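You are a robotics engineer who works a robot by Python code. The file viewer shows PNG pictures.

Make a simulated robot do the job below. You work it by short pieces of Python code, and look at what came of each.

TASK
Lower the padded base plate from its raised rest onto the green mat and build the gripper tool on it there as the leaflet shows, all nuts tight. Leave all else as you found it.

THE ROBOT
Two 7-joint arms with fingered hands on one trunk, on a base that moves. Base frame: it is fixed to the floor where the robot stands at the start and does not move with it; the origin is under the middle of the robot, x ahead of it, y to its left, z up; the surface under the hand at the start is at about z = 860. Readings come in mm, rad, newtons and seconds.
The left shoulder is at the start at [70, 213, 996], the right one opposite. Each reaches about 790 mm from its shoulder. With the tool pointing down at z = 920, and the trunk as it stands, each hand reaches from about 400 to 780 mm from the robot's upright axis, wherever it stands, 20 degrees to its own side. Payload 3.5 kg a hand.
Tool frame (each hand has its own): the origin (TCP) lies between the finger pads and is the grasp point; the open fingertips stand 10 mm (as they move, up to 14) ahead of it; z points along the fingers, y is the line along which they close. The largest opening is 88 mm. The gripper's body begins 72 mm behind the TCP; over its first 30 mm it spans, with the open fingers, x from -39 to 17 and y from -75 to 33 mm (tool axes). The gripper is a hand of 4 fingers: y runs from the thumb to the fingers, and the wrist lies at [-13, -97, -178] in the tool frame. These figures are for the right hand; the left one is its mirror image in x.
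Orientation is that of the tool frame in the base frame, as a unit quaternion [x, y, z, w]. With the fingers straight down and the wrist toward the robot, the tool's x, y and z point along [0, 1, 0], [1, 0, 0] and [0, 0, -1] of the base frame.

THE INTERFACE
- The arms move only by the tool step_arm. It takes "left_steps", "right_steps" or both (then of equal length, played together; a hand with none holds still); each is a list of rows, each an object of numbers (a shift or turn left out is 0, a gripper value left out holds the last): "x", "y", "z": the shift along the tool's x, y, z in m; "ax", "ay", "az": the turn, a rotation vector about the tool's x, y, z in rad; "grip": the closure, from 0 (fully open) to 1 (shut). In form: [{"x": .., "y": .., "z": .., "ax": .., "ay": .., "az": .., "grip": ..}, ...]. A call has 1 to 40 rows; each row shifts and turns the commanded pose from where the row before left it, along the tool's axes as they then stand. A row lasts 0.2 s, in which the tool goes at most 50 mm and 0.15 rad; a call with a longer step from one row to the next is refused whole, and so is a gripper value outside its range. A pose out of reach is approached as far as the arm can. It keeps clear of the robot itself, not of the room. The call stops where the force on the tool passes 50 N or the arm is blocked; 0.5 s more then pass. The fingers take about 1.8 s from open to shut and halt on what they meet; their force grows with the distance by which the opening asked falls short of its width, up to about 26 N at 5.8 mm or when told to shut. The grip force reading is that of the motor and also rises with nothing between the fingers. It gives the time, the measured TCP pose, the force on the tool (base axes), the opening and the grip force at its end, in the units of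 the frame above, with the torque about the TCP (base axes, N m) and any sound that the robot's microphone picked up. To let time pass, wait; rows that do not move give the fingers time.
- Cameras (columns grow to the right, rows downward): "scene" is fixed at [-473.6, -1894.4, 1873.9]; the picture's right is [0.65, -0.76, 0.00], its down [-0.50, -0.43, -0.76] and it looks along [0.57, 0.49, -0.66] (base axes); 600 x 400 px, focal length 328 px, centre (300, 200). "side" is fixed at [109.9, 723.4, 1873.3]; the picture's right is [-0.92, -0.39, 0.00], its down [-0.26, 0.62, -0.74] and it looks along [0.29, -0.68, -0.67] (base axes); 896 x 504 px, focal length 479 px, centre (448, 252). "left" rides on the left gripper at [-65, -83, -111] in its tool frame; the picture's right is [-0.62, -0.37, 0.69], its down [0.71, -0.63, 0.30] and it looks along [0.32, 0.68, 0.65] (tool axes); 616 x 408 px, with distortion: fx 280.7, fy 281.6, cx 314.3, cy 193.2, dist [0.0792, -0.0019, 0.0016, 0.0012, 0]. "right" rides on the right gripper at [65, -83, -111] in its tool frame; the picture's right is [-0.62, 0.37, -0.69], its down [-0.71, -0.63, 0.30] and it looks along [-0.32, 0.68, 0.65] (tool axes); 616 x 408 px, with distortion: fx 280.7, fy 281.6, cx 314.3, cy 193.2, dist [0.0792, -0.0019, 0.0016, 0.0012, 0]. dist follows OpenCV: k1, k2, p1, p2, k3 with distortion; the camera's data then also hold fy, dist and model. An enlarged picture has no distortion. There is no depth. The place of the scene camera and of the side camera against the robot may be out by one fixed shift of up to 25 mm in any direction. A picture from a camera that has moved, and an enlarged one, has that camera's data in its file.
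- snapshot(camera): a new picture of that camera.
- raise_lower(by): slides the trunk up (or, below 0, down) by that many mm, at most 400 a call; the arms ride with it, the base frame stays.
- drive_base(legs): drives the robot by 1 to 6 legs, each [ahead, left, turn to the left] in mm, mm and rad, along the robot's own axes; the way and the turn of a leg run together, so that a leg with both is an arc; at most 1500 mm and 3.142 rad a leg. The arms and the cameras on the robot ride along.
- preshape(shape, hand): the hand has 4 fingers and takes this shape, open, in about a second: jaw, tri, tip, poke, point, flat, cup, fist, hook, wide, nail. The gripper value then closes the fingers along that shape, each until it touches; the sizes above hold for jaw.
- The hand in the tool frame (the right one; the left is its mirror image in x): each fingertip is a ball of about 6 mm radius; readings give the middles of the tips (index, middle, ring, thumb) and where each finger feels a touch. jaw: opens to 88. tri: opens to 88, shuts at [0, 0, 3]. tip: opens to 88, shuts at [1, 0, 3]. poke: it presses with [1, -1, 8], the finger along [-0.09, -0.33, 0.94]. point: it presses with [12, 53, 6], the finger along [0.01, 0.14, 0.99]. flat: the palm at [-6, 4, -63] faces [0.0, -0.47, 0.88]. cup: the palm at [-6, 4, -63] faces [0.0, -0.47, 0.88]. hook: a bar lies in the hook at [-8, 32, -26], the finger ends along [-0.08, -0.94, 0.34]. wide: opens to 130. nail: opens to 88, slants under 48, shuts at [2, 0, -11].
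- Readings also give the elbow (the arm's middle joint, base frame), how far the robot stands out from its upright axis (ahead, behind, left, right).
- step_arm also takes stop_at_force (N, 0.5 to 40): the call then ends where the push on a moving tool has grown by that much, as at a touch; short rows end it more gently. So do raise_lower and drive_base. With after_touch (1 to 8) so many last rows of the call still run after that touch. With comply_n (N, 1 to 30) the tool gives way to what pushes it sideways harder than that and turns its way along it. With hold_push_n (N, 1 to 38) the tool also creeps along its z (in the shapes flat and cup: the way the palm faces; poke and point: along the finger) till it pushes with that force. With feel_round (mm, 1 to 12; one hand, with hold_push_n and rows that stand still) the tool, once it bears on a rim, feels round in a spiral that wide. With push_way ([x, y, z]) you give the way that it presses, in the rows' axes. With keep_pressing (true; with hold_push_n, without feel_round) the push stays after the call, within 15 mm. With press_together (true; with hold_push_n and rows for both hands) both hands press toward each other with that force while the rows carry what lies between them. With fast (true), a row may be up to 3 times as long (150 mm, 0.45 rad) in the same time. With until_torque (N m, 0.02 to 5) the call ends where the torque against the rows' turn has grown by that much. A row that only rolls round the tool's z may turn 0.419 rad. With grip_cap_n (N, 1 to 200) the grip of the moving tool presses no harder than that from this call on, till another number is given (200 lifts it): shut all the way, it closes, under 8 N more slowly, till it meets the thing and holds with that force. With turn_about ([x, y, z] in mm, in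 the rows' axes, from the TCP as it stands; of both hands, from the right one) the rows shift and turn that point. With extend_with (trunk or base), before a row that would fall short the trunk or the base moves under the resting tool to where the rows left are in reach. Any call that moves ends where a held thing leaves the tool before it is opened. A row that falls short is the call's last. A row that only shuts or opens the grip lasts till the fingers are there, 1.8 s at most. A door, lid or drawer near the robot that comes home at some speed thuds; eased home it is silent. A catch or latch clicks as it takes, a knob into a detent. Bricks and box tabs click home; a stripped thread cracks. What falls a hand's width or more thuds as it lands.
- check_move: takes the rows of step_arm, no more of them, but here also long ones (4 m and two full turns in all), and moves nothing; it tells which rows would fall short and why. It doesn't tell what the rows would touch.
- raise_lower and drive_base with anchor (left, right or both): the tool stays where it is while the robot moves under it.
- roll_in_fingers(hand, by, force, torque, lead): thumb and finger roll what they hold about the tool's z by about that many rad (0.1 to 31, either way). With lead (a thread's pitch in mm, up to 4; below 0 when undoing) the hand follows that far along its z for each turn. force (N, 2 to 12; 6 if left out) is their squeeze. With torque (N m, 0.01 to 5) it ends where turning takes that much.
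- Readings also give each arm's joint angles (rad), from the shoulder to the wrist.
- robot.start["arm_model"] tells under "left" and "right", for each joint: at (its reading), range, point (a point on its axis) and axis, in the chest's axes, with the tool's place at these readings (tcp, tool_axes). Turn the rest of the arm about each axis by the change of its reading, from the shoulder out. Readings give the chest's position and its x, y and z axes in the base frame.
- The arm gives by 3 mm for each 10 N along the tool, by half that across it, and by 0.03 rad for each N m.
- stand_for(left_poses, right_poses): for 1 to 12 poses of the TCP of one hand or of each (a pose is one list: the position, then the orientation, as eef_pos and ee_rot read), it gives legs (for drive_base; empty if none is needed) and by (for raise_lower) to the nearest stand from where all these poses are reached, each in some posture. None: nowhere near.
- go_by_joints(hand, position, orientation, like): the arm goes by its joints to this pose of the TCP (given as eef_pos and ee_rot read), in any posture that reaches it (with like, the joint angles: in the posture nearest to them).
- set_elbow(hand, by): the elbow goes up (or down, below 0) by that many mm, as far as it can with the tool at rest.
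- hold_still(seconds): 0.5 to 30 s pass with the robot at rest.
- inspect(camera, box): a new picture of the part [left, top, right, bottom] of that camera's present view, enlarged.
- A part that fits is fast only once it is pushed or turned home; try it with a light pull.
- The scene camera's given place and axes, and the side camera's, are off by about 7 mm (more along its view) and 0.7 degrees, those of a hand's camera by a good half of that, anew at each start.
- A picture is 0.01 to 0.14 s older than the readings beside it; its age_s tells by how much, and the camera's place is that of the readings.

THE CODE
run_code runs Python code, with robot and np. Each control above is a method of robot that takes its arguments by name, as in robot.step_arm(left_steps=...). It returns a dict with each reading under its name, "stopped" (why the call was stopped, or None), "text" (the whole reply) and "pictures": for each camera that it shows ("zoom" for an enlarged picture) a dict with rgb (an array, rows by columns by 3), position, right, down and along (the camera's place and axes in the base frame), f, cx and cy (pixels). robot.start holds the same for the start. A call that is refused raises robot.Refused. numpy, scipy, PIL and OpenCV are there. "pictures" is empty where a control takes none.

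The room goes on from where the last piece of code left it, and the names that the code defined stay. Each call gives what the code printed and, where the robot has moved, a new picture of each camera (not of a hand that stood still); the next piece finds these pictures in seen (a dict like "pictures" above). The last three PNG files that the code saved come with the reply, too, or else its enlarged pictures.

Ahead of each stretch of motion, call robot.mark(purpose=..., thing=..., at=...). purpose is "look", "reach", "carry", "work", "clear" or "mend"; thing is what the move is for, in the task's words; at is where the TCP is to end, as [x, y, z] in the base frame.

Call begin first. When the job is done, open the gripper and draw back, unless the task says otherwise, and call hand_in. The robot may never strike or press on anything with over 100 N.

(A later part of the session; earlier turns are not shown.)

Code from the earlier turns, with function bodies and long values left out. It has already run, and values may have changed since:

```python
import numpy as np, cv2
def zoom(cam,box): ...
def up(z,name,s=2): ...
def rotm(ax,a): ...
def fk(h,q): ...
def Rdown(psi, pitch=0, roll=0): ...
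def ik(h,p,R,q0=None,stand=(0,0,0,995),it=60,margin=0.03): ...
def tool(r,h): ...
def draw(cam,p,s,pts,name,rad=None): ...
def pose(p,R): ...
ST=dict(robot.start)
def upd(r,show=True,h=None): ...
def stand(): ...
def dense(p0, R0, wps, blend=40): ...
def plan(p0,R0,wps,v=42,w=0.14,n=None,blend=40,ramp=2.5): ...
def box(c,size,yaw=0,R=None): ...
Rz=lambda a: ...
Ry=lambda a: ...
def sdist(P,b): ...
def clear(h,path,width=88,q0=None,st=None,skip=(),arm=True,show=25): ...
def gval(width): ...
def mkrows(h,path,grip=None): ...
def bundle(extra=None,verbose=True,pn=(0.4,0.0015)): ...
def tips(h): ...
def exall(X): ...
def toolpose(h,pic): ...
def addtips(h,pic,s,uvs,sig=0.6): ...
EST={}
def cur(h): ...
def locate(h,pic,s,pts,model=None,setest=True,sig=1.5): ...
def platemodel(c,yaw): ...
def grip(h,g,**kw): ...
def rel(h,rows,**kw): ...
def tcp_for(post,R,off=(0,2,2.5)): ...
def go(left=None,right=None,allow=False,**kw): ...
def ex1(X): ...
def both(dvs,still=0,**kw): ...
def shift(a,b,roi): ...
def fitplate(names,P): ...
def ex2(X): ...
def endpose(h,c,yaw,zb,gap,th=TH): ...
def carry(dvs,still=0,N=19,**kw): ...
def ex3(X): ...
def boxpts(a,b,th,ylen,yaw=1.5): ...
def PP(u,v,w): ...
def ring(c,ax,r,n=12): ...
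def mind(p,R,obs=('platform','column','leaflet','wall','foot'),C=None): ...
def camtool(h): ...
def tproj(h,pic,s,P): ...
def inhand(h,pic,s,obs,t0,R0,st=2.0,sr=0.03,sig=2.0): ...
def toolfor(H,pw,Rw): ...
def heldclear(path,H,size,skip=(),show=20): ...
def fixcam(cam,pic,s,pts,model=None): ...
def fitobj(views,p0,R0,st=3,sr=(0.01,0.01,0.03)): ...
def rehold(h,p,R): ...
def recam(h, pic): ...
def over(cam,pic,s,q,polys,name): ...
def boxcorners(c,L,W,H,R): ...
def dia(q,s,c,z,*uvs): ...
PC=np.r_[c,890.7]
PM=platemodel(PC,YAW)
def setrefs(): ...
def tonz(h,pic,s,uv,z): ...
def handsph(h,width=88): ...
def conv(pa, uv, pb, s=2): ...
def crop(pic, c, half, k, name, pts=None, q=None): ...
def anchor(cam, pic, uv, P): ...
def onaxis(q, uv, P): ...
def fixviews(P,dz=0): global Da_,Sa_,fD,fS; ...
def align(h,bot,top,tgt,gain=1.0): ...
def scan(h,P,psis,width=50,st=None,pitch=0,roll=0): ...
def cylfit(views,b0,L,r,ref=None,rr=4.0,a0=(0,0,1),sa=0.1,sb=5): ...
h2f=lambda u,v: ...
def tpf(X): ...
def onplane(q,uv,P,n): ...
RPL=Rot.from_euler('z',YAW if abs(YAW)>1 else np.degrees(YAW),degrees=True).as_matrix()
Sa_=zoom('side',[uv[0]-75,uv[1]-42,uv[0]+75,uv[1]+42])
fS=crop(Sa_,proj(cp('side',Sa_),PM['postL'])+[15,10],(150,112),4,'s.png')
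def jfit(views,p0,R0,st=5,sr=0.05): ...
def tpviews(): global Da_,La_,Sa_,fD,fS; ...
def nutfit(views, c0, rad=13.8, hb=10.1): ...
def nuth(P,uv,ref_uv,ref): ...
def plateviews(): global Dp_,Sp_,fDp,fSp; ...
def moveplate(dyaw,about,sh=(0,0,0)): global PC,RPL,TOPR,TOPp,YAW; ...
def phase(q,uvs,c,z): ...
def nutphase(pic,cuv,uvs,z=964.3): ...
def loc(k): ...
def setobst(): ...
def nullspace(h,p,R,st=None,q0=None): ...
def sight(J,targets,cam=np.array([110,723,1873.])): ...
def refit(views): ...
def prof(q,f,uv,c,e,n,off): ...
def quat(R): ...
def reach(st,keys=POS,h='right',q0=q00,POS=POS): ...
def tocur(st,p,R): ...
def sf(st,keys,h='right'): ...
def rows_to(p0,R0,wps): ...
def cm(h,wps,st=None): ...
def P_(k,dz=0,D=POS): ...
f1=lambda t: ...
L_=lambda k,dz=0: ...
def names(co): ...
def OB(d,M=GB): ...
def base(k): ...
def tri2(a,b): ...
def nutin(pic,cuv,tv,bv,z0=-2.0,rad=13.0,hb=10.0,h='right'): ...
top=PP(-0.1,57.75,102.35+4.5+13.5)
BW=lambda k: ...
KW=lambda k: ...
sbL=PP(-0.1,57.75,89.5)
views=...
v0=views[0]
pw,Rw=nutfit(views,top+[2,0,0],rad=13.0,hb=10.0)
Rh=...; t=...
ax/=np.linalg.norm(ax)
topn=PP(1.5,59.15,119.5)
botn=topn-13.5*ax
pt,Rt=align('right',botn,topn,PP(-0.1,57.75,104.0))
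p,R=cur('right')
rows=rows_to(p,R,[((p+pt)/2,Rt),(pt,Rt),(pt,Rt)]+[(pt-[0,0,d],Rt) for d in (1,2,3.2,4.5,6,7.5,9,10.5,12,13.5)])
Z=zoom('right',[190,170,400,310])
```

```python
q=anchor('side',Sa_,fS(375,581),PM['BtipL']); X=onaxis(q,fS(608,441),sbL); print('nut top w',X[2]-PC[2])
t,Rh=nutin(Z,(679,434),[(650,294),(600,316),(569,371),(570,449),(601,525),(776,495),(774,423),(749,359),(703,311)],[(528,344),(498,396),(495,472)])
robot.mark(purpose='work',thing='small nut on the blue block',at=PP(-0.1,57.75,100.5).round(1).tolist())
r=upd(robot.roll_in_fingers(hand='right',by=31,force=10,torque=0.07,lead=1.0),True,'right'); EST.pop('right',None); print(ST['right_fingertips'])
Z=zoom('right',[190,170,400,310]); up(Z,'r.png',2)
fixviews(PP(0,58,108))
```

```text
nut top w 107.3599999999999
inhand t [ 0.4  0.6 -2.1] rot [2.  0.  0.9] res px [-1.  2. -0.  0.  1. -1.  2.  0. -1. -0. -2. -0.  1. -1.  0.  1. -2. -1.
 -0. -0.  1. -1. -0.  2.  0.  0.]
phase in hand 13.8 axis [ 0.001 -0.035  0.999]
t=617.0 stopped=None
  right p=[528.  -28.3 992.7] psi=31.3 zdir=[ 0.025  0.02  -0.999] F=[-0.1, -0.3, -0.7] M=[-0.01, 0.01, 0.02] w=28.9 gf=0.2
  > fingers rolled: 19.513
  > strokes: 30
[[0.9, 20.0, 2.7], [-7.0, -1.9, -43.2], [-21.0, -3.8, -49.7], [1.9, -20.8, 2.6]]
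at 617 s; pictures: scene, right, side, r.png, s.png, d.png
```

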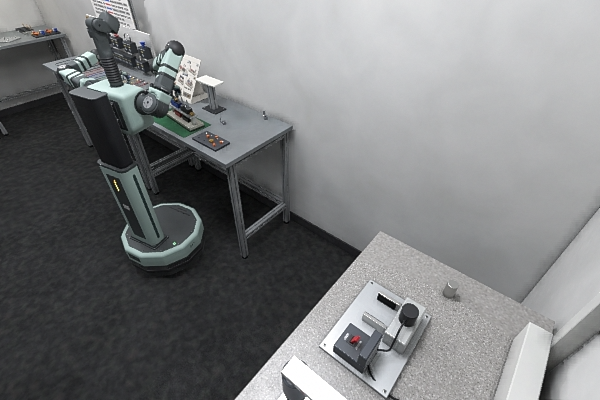

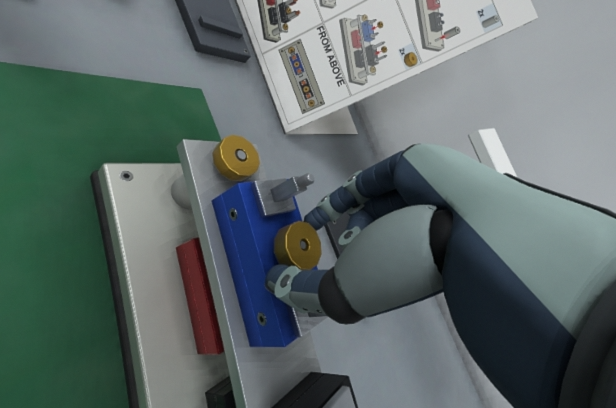

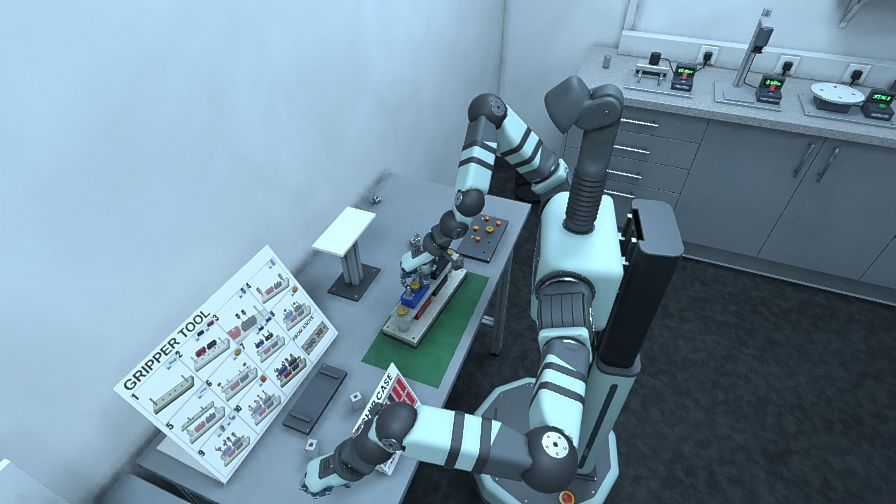

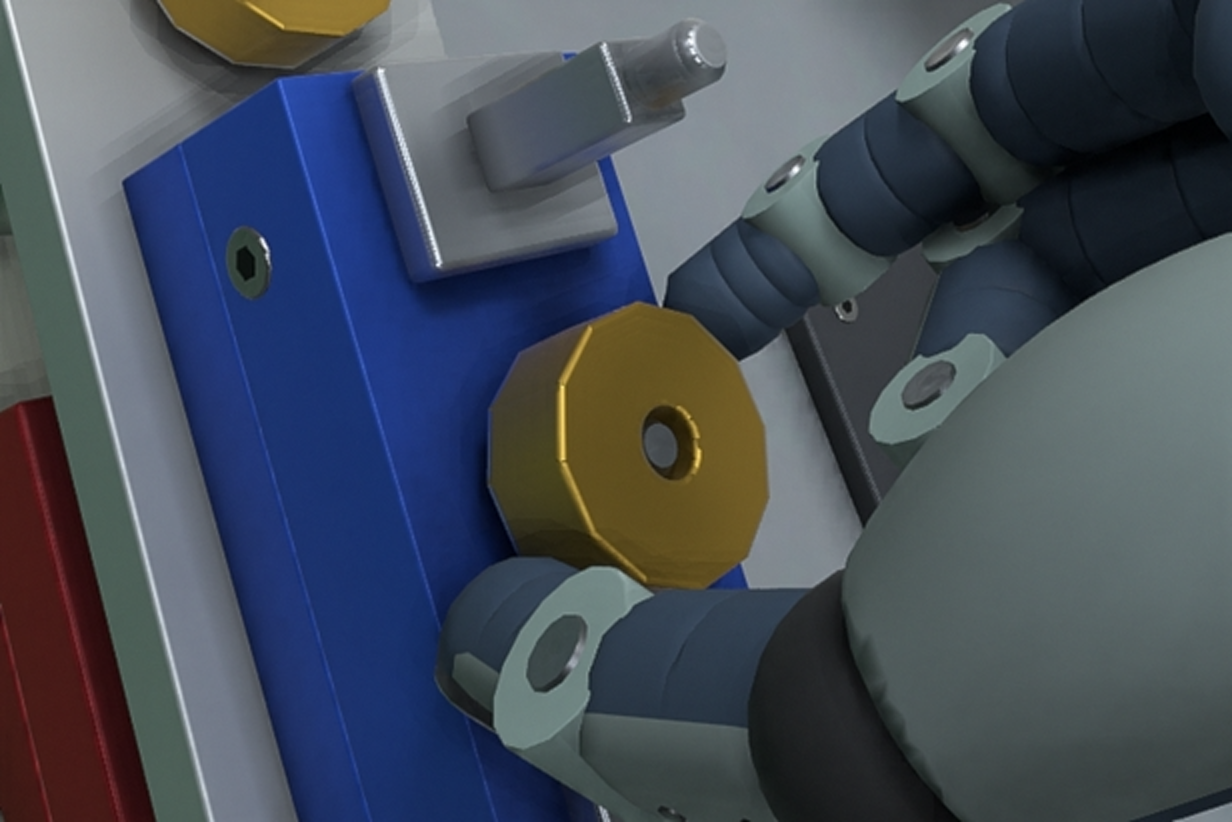

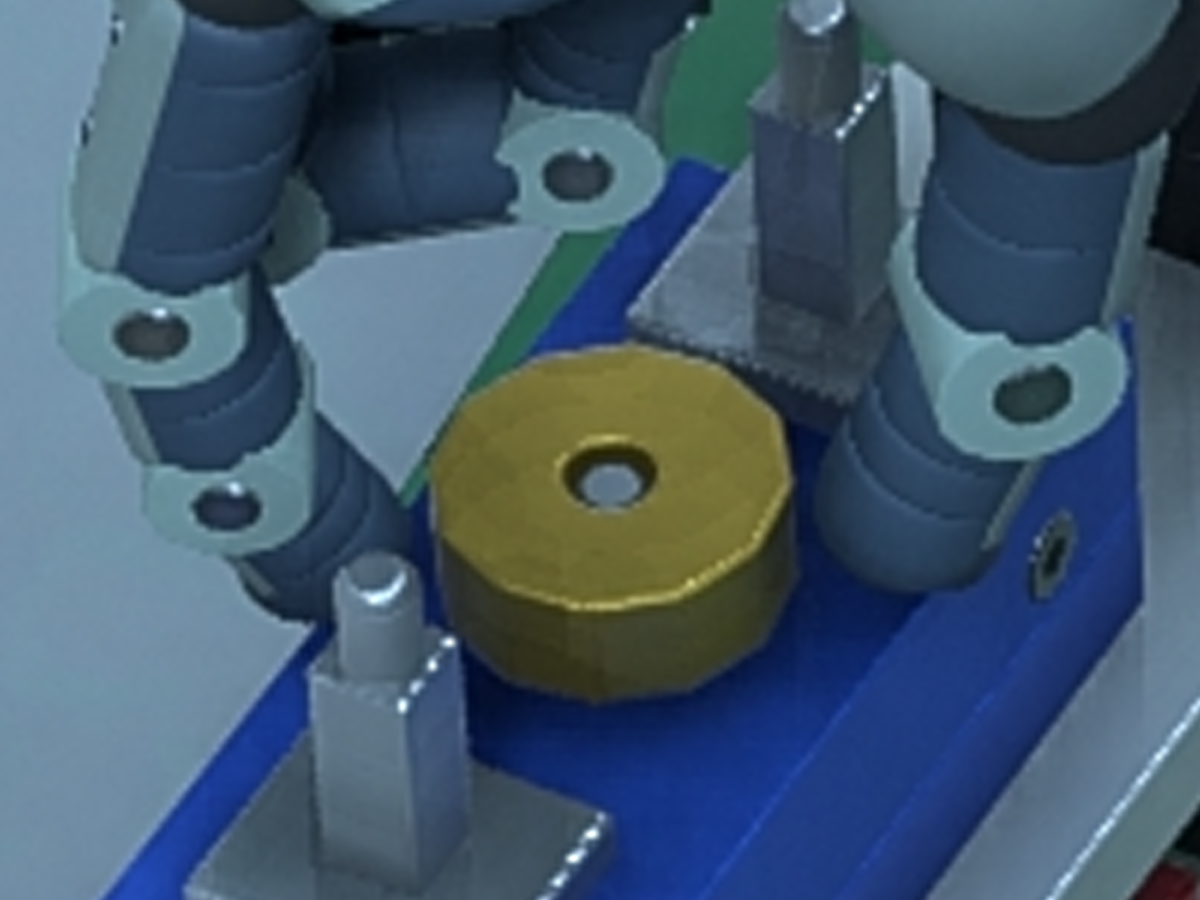

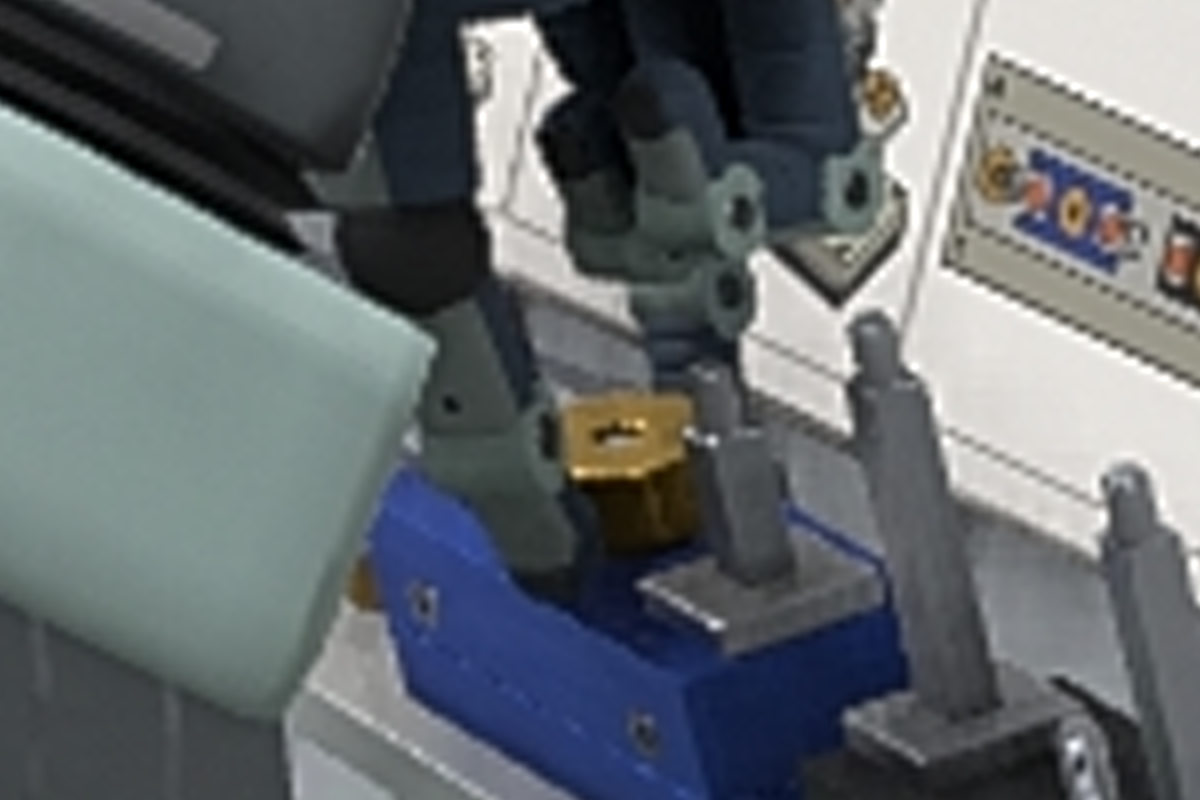

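```python
q=anchor('side',Sa_,fS(378,572),PM['BtipL']); X=onaxis(q,fS(610,475),sbL); print('nut top w',X[2]-PC[2])
r=upd(robot.roll_in_fingers(hand='right',by=31,force=10,torque=0.07,lead=1.0),True,'right'); EST.pop('right',None); print(ST['right_fingertips'])
Z=zoom('right',[190,170,400,310]); up(Z,'r.png',2)
fixviews(PP(0,58,108))
```

```text
nut top w 103.0
t=626.7 stopped=the twist at the wrist rose to the torque asked for
  right p=[527.1 -27.8 991.9] psi=31.4 zdir=[ 0.025  0.02  -0.999] F=[0.6, 0.3, 1.5] M=[0.02, 0.01, -0.03] w=24.9 gf=0.1
  > left_mean force: [-0.11, -0.14, 0.06]
  > right_mean force: [0.08, -0.04, -0.06]
  > fingers rolled: 1.71
  > strokes: 3
  > stopped: the twist at the wrist rose to the torque asked for
[[0.1, 20.5, 4.3], [-7.0, -1.9, -43.2], [-21.3, -5.2, -50.0], [0.9, -21.2, 3.0]]
at 627 s; pictures: scene, right, side, r.png, s.png, d.png
```

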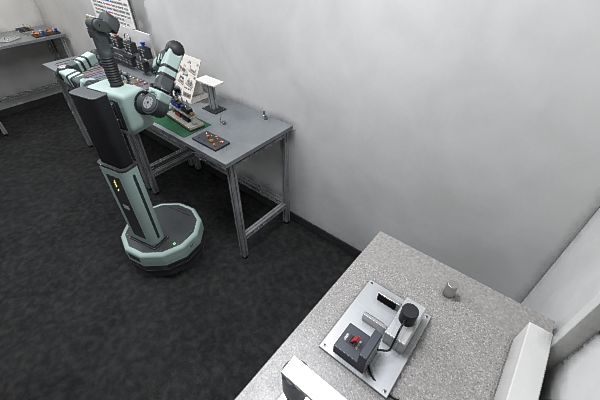

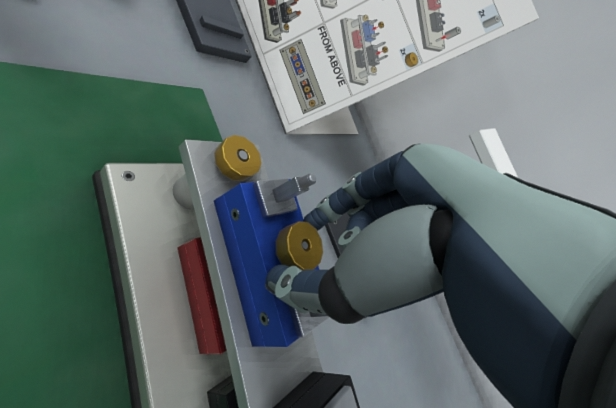

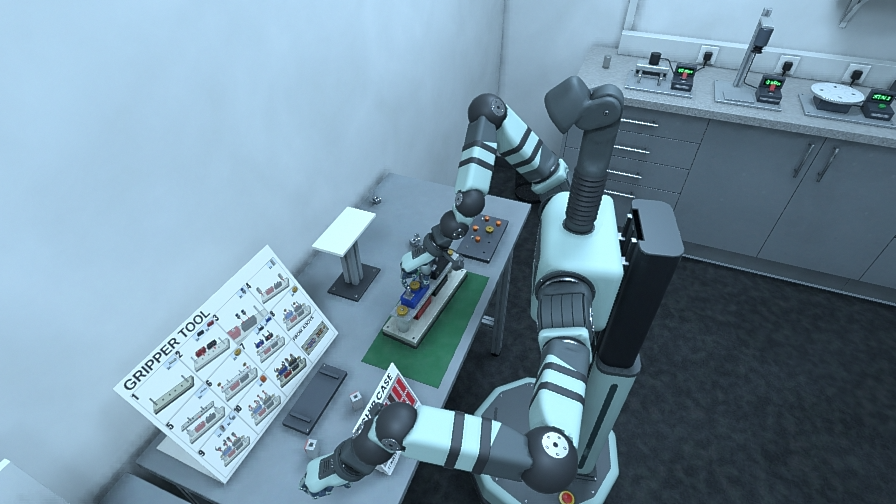

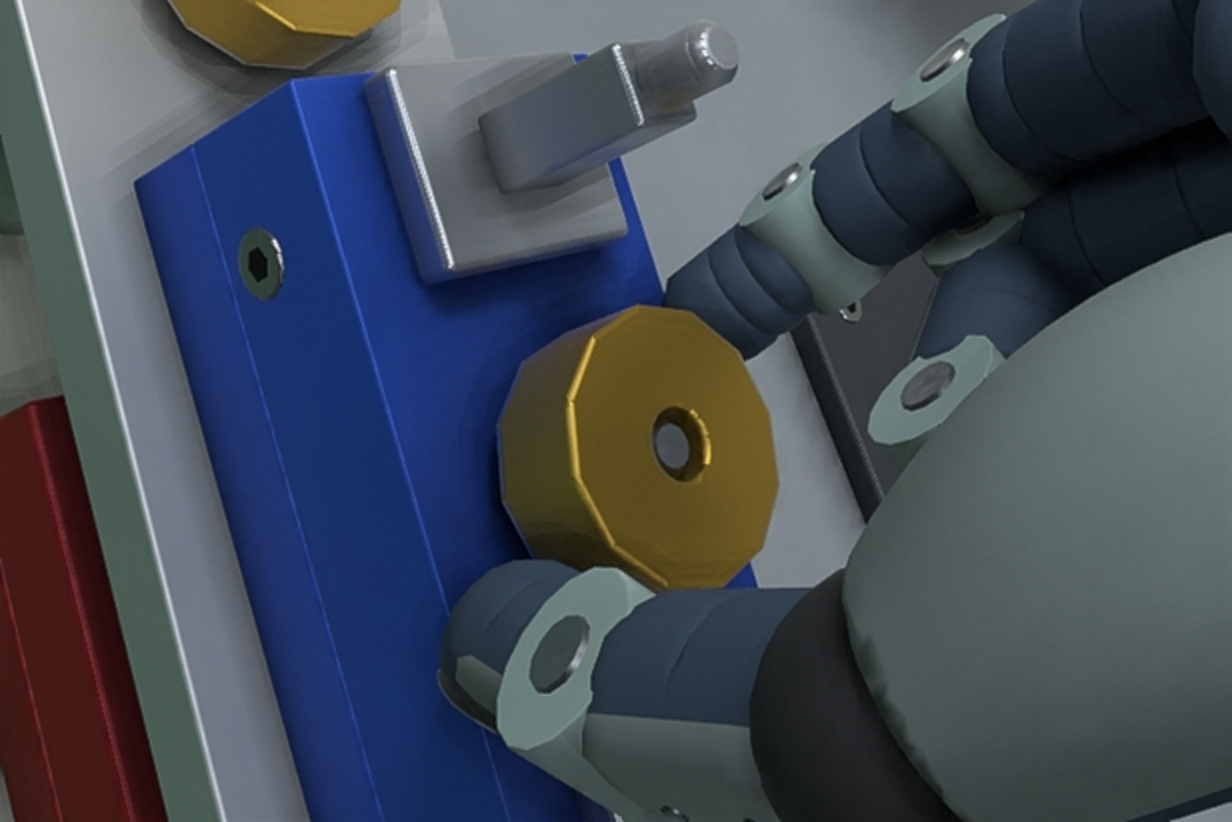

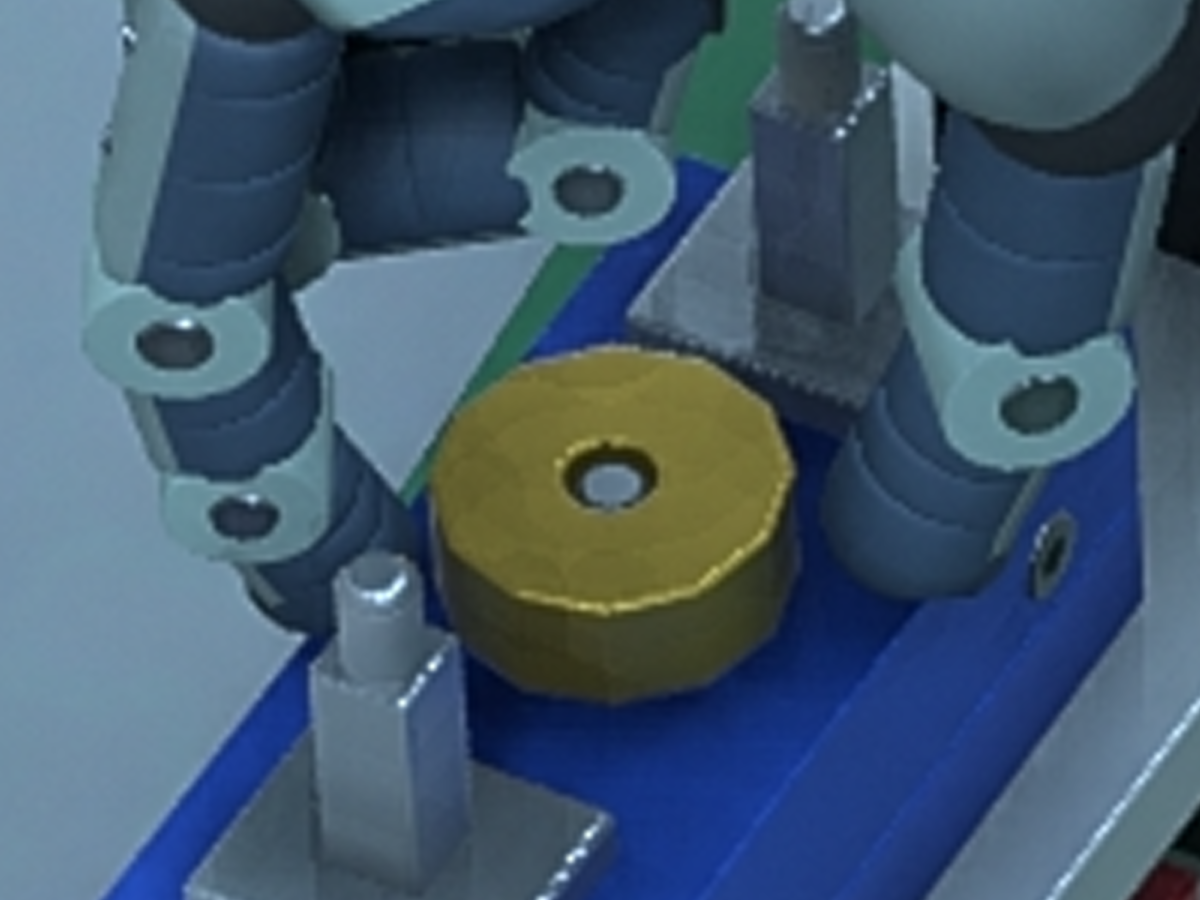

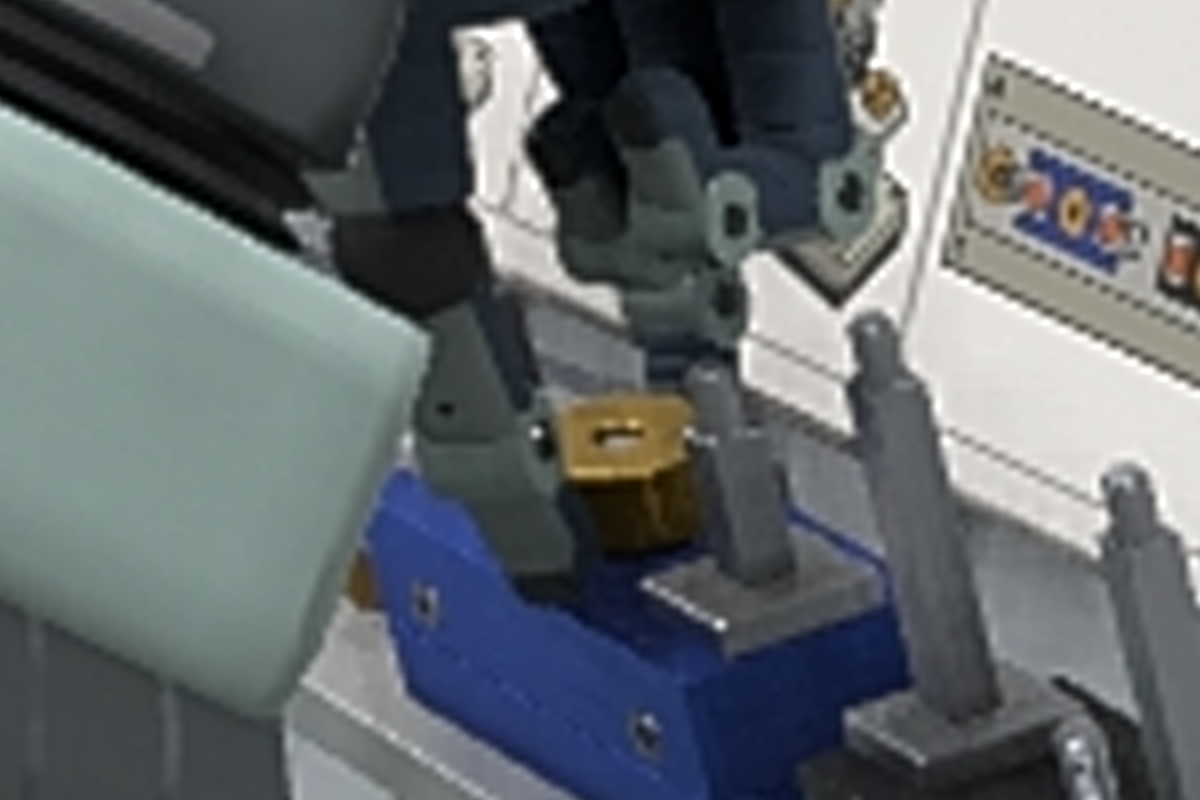

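```python
t,Rh=nutin(Z,(681,444),[(638,305),(592,337),(570,400),(577,484),(611,556),(762,560),(778,485),(769,415),(739,353),(692,311)],[(522,362),(498,424),(503,502)])
p,R=cur('right'); c=p+R@t; ex=R@Rh[:,0]; ph=np.degrees(np.arctan2(ex[1],ex[0]))%30; print('world phase',ph,c)
PHB=[ph]
cand=[ph+15+30*k for k in range(-1,3)]; ps=min(cand,key=lambda s:abs(s-38)); print(cand,ps)
Rn=Rdown(ps); pn=c-Rn@np.array([-0.8,-0.6,-2.4]); print(pn-p)
print(f1(cm('right',[(pn,Rn),(pn,Rdown(ps-30))])))
```

```text
inhand t [-0.1 -0.4 -2.4] rot [1.4 1.5 0.3] res px [-1.  3.  2.  1.  2.  0.  0.  2. -1. -1.  1. -2. -0. -8.  1.  3.  2.  1.
  1. -0.  1.  1. -2. -0. -3.  1. -3.  0.]
phase in hand 5.9 axis [ 0.026 -0.024  0.999]
world phase 25.60857415562326 [526.81270715 -28.1529326  994.26147223]
[np.float64(10.60857415562326), np.float64(40.60857415562326), np.float64(70.60857415562326), np.float64(100.60857415562326)] 40.60857415562326
[-0.35249877  0.64493922 -0.03852777]
every row is in reach
at 627 s; pictures: scene, side
```

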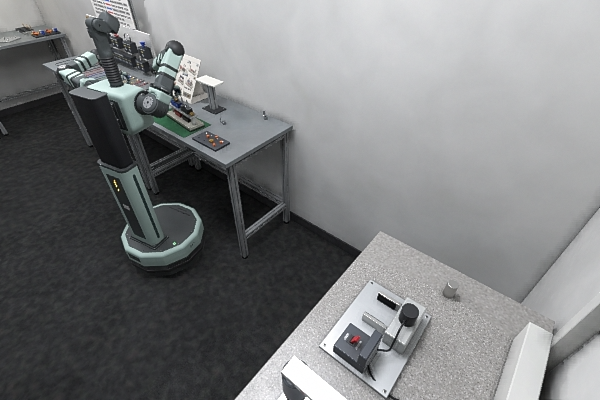

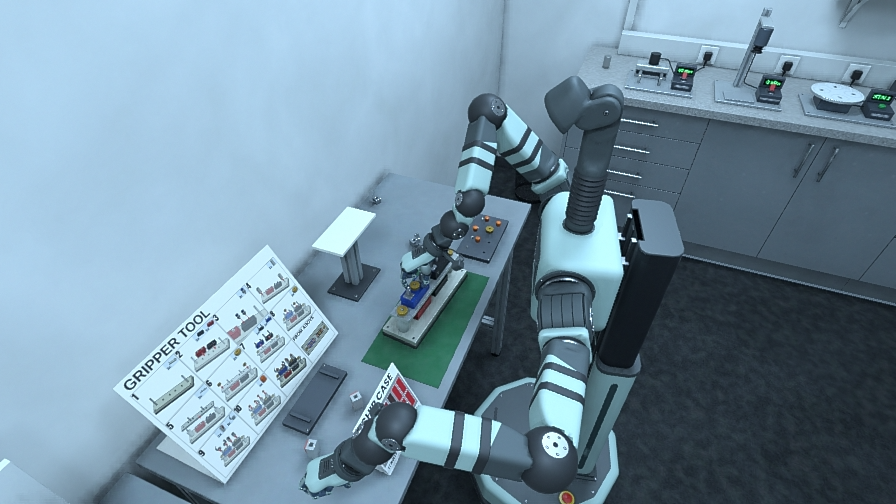

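```python
Rn=Rdown(17); pn=c-Rn@np.array([-0.8,-0.6,-2.2])
r=go(right=[(pn,Rn)],v=4,w=0.09,stop_at_force=3)
r=upd(robot.preshape(shape='tri',hand='right'),True,'right')
r=grip('right',gval(32))
Z=zoom('right',[220,185,380,292]); up(Z,'r.png',2)
```

```text
t=628.1 stopped=None
  right p=[526.4 -27.2 992.8] psi=17.1 zdir=[ 0.003 -0.002 -1.   ] F=[-0.2, 0.3, 0.2] M=[-0.01, 0.01, -0.03] w=25.0 gf=0.1
  > right joints allow a turn about the tool's z of: [0.524, -3.316]
t=629.0 stopped=None
  right p=[528.5 -29.4 991.5] psi=17.1 zdir=[ 0.005 -0.004 -1.   ] F=[-0.1, -0.1, -0.6] M=[0.03, -0.01, -0.01] w=82.0 gf=0.0
t=631.2 stopped=None
  right p=[528.6 -29.2 991.7] psi=17.1 zdir=[ 0.003 -0.002 -1.   ] F=[0.7, -0.5, -0.3] M=[0.0, 0.0, -0.03] w=31.7 gf=0.1
  > left_mean force: [-0.17, -0.03, 0.12]
  > right_mean force: [-0.04, -0.03, 0.12]
  > right joints allow a turn about the tool's z of: [0.524, -3.316]
  tips [[6.8, 21.8, 2.2], [-7.0, 22.7, 3.1], [-21.0, -5.8, -46.3], [-0.2, -21.8, 3.5]]
at 631 s; pictures: scene, right, side, r.png
```

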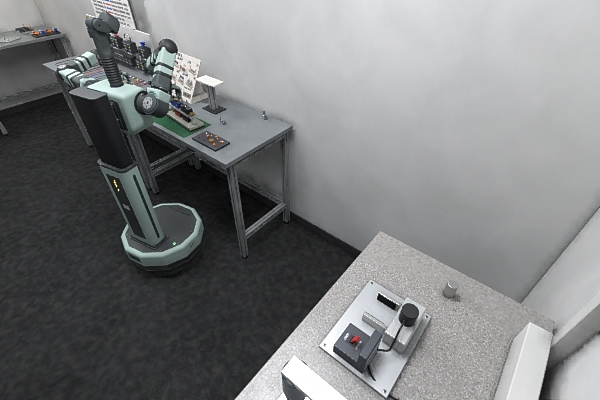

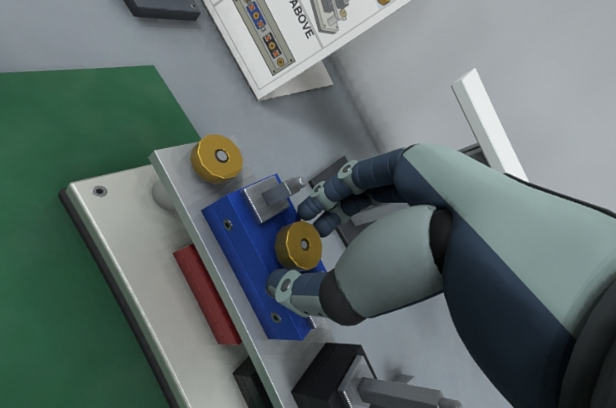

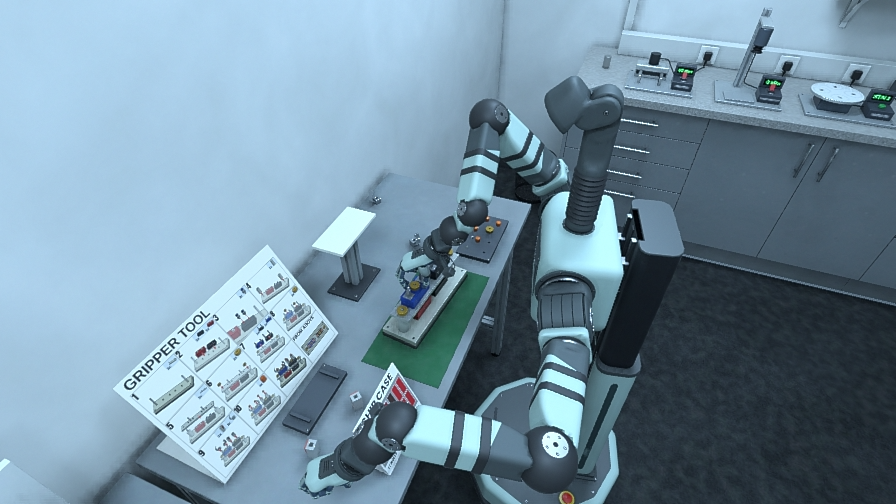

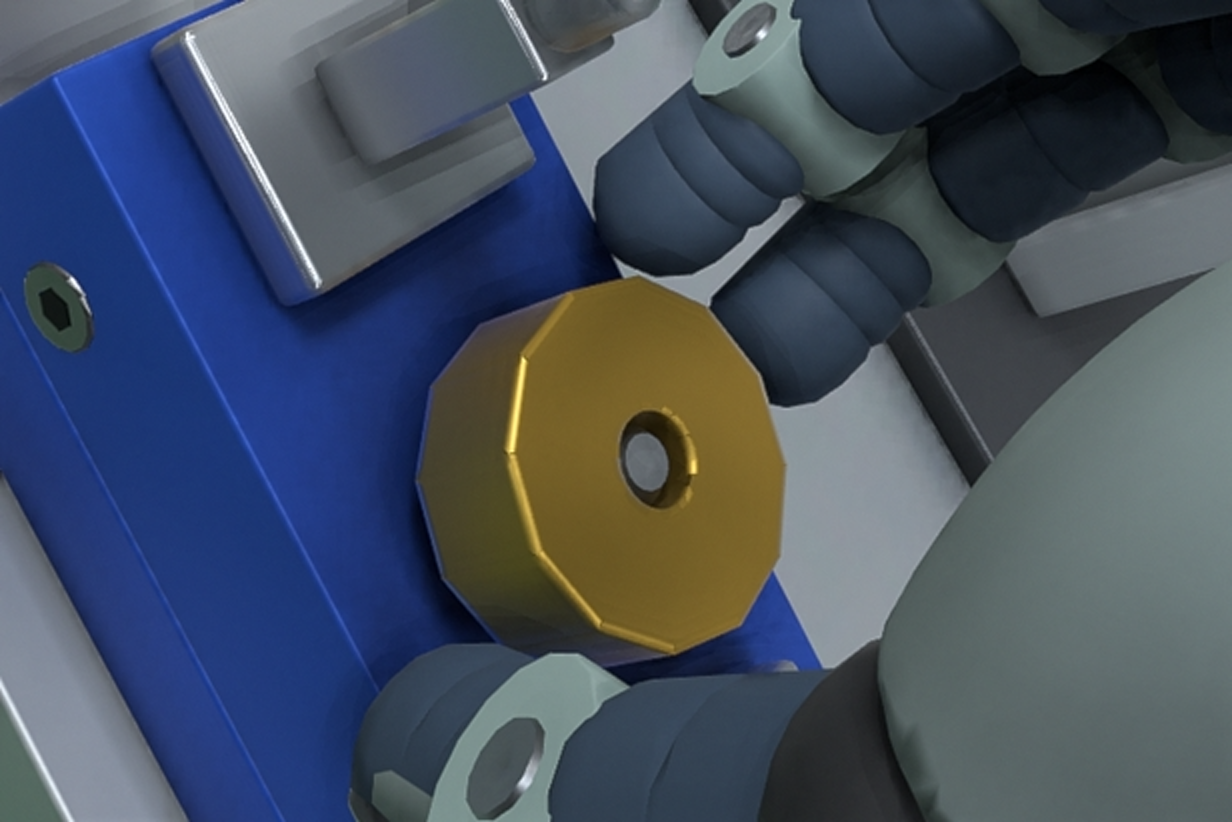

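```python
def wphase(Rh):
    p,R=tool(ST,'right'); ex=R@Rh[:,0]; return round(np.degrees(np.arctan2(ex[1],ex[0]))%30,1)
t,Rh=nutin(Z,(656,459),[(639,275),(570,293),(523,357),(511,455),(538,554),(600,627),(675,652),(740,624),(779,554),(785,464),(759,372)],[(480,325),(431,386),(416,482),(444,581)]); print('world phase',wphase(Rh))
d=t[:2]-[-0.8,-0.5]
r=rel('right',[dict(x=d[0]/1000,y=d[1]/1000,grip=gval(28))])
r=grip('right',gval(7),grip_cap_n=24)
Z=zoom('right',[220,185,380,292]); up(Z,'r.png',2)
```

```text
inhand t [-0.4  1.1 -0.5] rot [ 0.3  0.5 -0.2] res px [ 0. -0. -1.  0.  1. -1. -0. -0. -1. -1.  1.  1.  1.  2.  0.  1.  0. -1.
  1. -0.  1. -1. -0.  2. -1. -0. -1.  1.  0. -1. -1. -3.]
phase in hand 20.5 axis [ 0.008 -0.005  1.   ]
world phase 26.6
t=631.9 stopped=None
  right p=[529.5 -26.3 991.8] psi=17.1 zdir=[ 0.003 -0.002 -1.   ] F=[-0.3, -0.1, -1.2] M=[0.04, 0.03, -0.01] w=28.6 gf=0.0
  > right joints allow a turn about the tool's z of: [0.524, -3.316]
t=633.2 stopped=None
  right p=[528.5 -25.2 992.5] psi=17.0 zdir=[ 0.002 -0.004 -1.   ] F=[-2.2, 0.4, 0.7] M=[0.0, 0.02, 0.02] w=15.8 gf=24.2
  > left_mean force: [0.16, 0.06, 0.0]
  > right_mean force: [-1.06, 0.03, -0.1]
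  > right_touch: [[6.5, 9.8, 3.6], [-7.4, 9.7, 3.4], -, [-0.3, -12.2, 2.0]]
  > right joints allow a turn about the tool's z of: [0.524, -3.316]
  tips [[7.9, 12.0, 3.4], [-8.0, 13.3, 2.7], [-21.5, -6.3, -49.7], [1.2, -16.0, 2.1]]
at 633 s; pictures: scene, right, side, r.png
```

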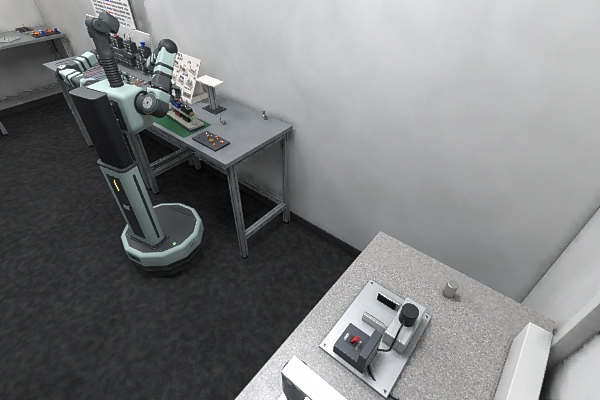

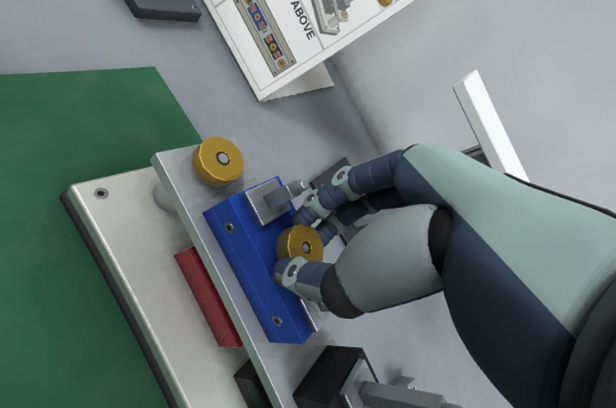

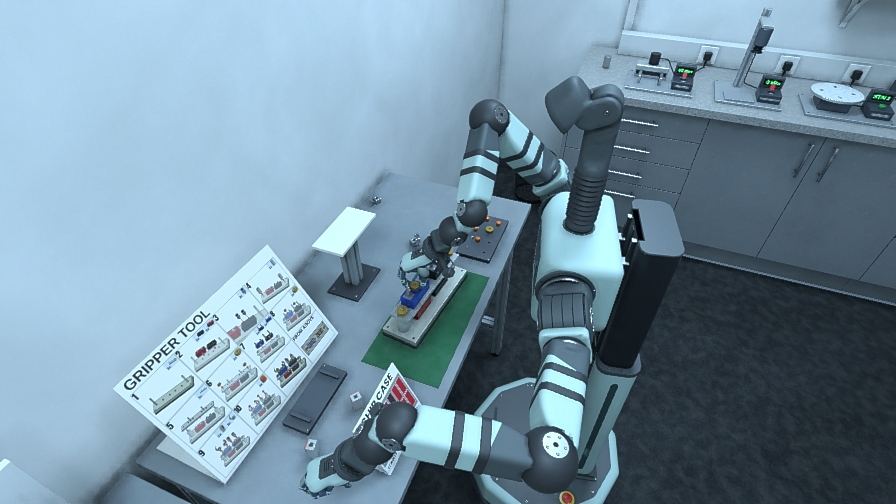

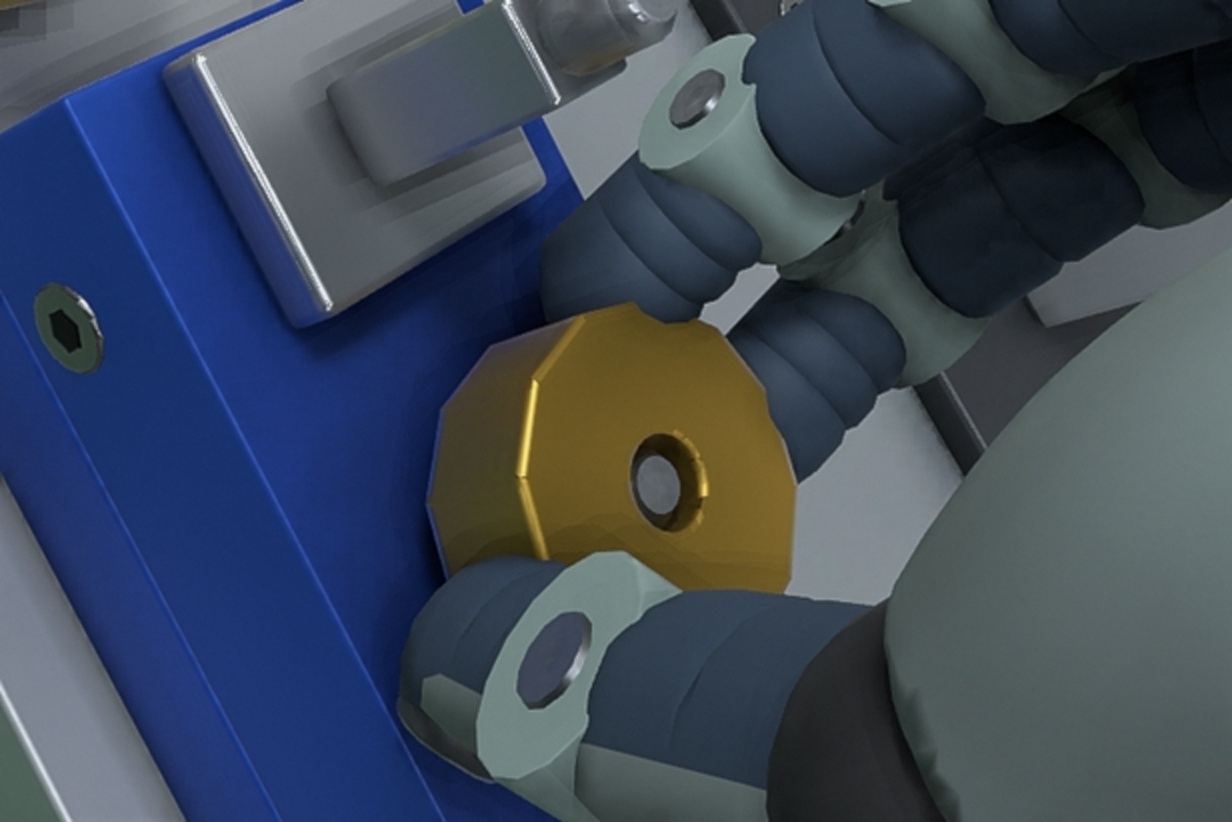

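```python
r=rel('right',[dict(az=0.05)]*7+[{}]*2,until_torque=0.2,stop_at_force=5)
print(ST['right_fingertips'])
Z=zoom('right',[220,185,380,292]); up(Z,'r.png',2)
```

```text
t=635.2 stopped=None
  right p=[528.6 -25.6 992. ] psi=-3.0 zdir=[-0.001 -0.001 -1.   ] F=[-2.6, 0.6, 0.0] M=[-0.01, 0.04, 0.09] w=15.1 gf=23.5
  > left_mean force: [0.36, -0.07, 0.09]
  > right_mean force: [-3.13, 1.45, 0.29]
  > right_touch: [[5.6, 9.4, 2.3], [-7.1, 11.0, 2.9], -, [-2.3, -12.0, 2.2]]
  > right joints allow a turn about the tool's z of: [0.175, -3.665]
[[8.1, 12.1, 1.9], [-8.0, 13.3, 2.7], [-20.6, -3.7, -55.9], [0.1, -16.9, 2.3]]
at 635 s; pictures: scene, right, side, r.png
```

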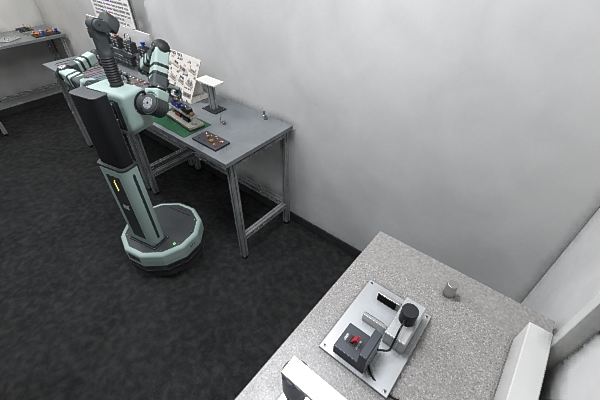

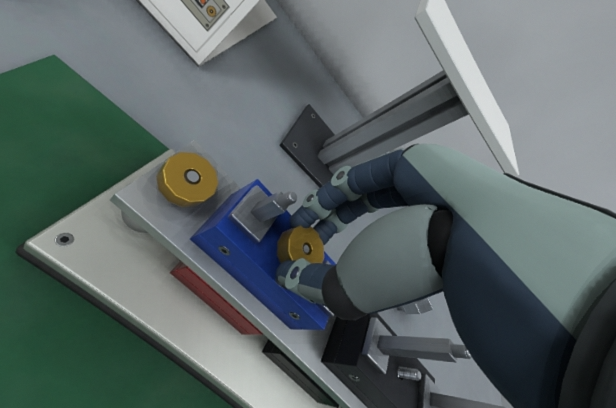

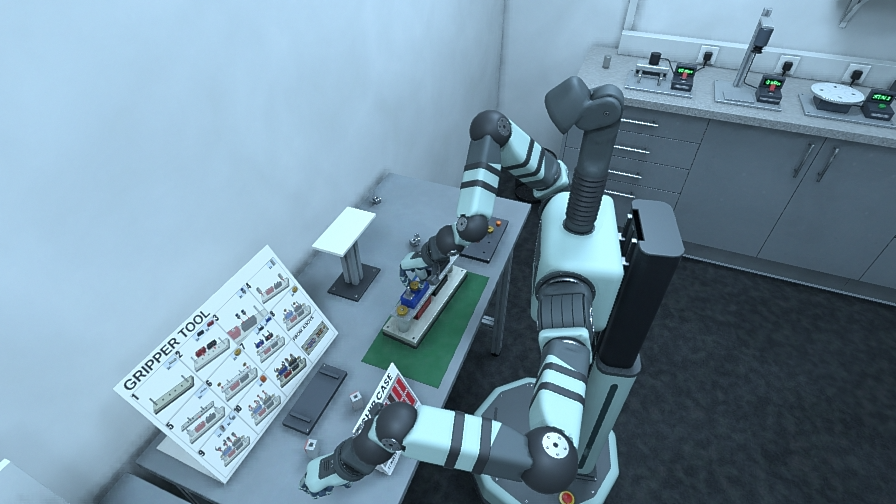

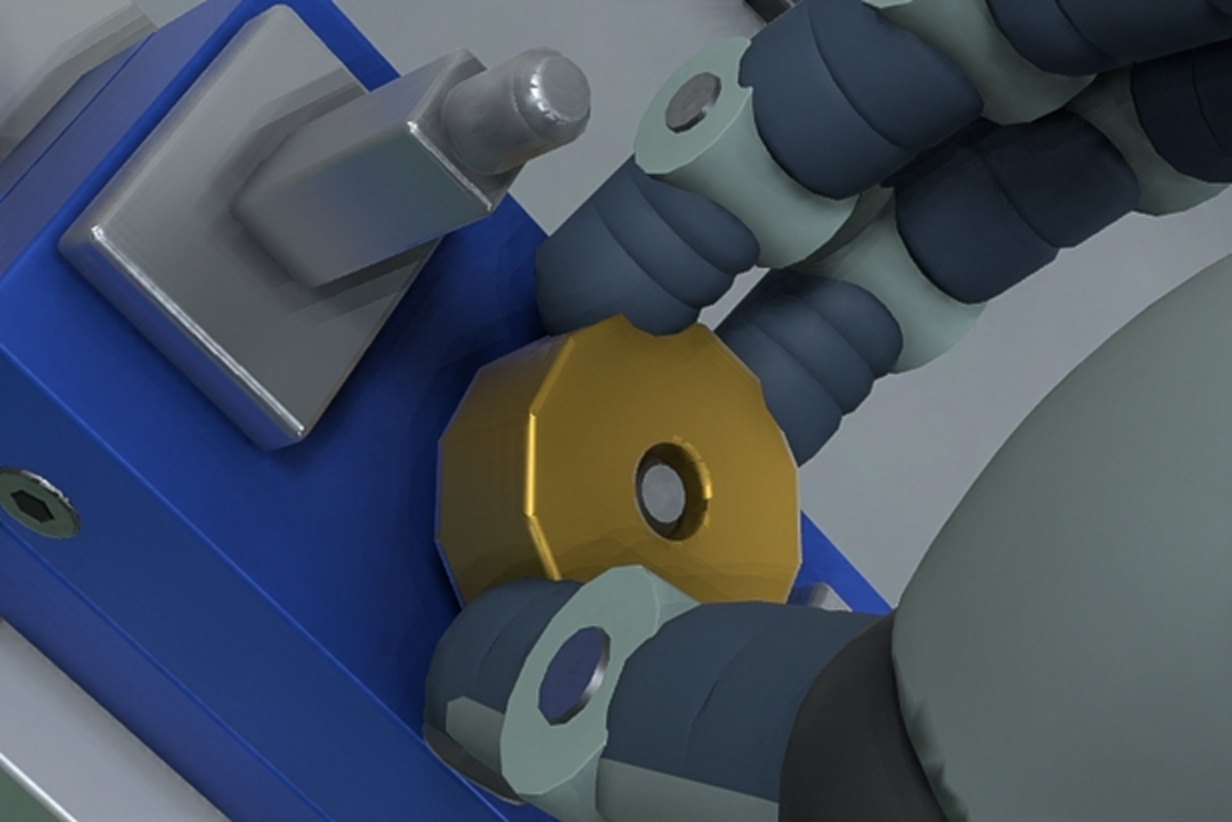

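```python
t,Rh=nutin(Z,(673,491),[(622,314),(565,336),(531,414),(530,516),(800,474),(802,562),(761,380)],[(480,365),(438,438),(436,537)]); print('world phase',wphase(Rh))
print(robot.check_move(right_steps=[dict(az=0.05)]*6)['text'][:200])
```

```text
inhand t [-2.7  0.2 -0.4] rot [ 0.1 -0.6  0.6] res px [-3. -1. 11. -8.  4.  1. -2. -1. -3. -1. -3. -5. -2. -1.  1.  4. -1.  4.
 -0.  4. -1.  3.]
phase in hand 12.9 axis [-0.01  -0.002  1.   ]
world phase 14.1
every row is in reach
right fingertips at the last pose, as now bent (base frame): [[543.0, -23.0, 991.0], [540.0, -39.0, 990.0], [518.0, -45.0, 1049.0], [514.0, -22.0, 991.0]]
at 635 s; pictures: scene, side
```

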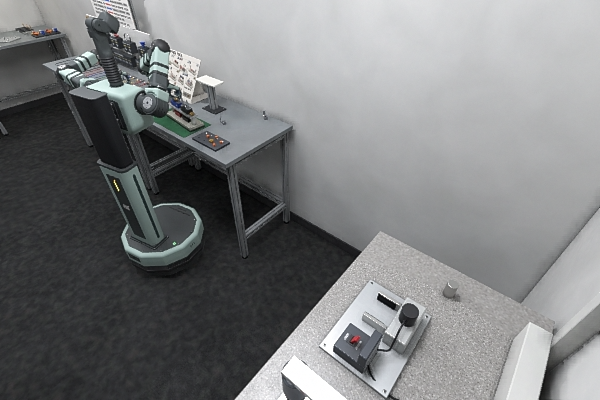

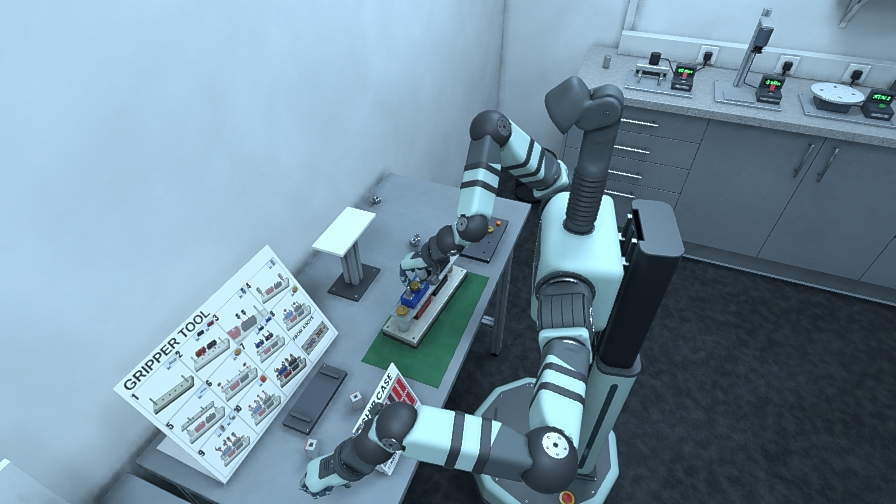

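```python
r=rel('right',[dict(az=0.05,y=-0.0002)]*3+[dict(az=0.05)]*2+[{}]*2,until_torque=0.14,stop_at_force=5,turn_about=[-2.0,0,0]); EST.pop('right',None)
print(ST['right_fingertips'])
Z=zoom('right',[220,185,380,292]); up(Z,'r.png',2)
```

```text
t=636.8 stopped=None
  right p=[528.8 -25.7 991.9] psi=-17.1 zdir=[-0.006  0.001 -1.   ] F=[0.4, 2.1, 0.1] M=[-0.01, 0.0, 0.15] w=14.8 gf=23.9
  > left_mean force: [0.3, -0.13, 0.01]
  > right_mean force: [-0.11, 1.54, -0.47]
  > right_touch: [[6.2, 8.7, 2.4], [-7.2, 12.3, 2.2], -, [-0.9, -12.1, 2.3]]
  > right joints allow a turn about the tool's z of: [0.0, -3.84]
[[8.1, 12.1, 1.9], [-8.3, 15.1, 3.4], [-20.6, -3.7, -55.9], [0.2, -14.8, 2.1]]
at 637 s; pictures: scene, right, side, r.png
```

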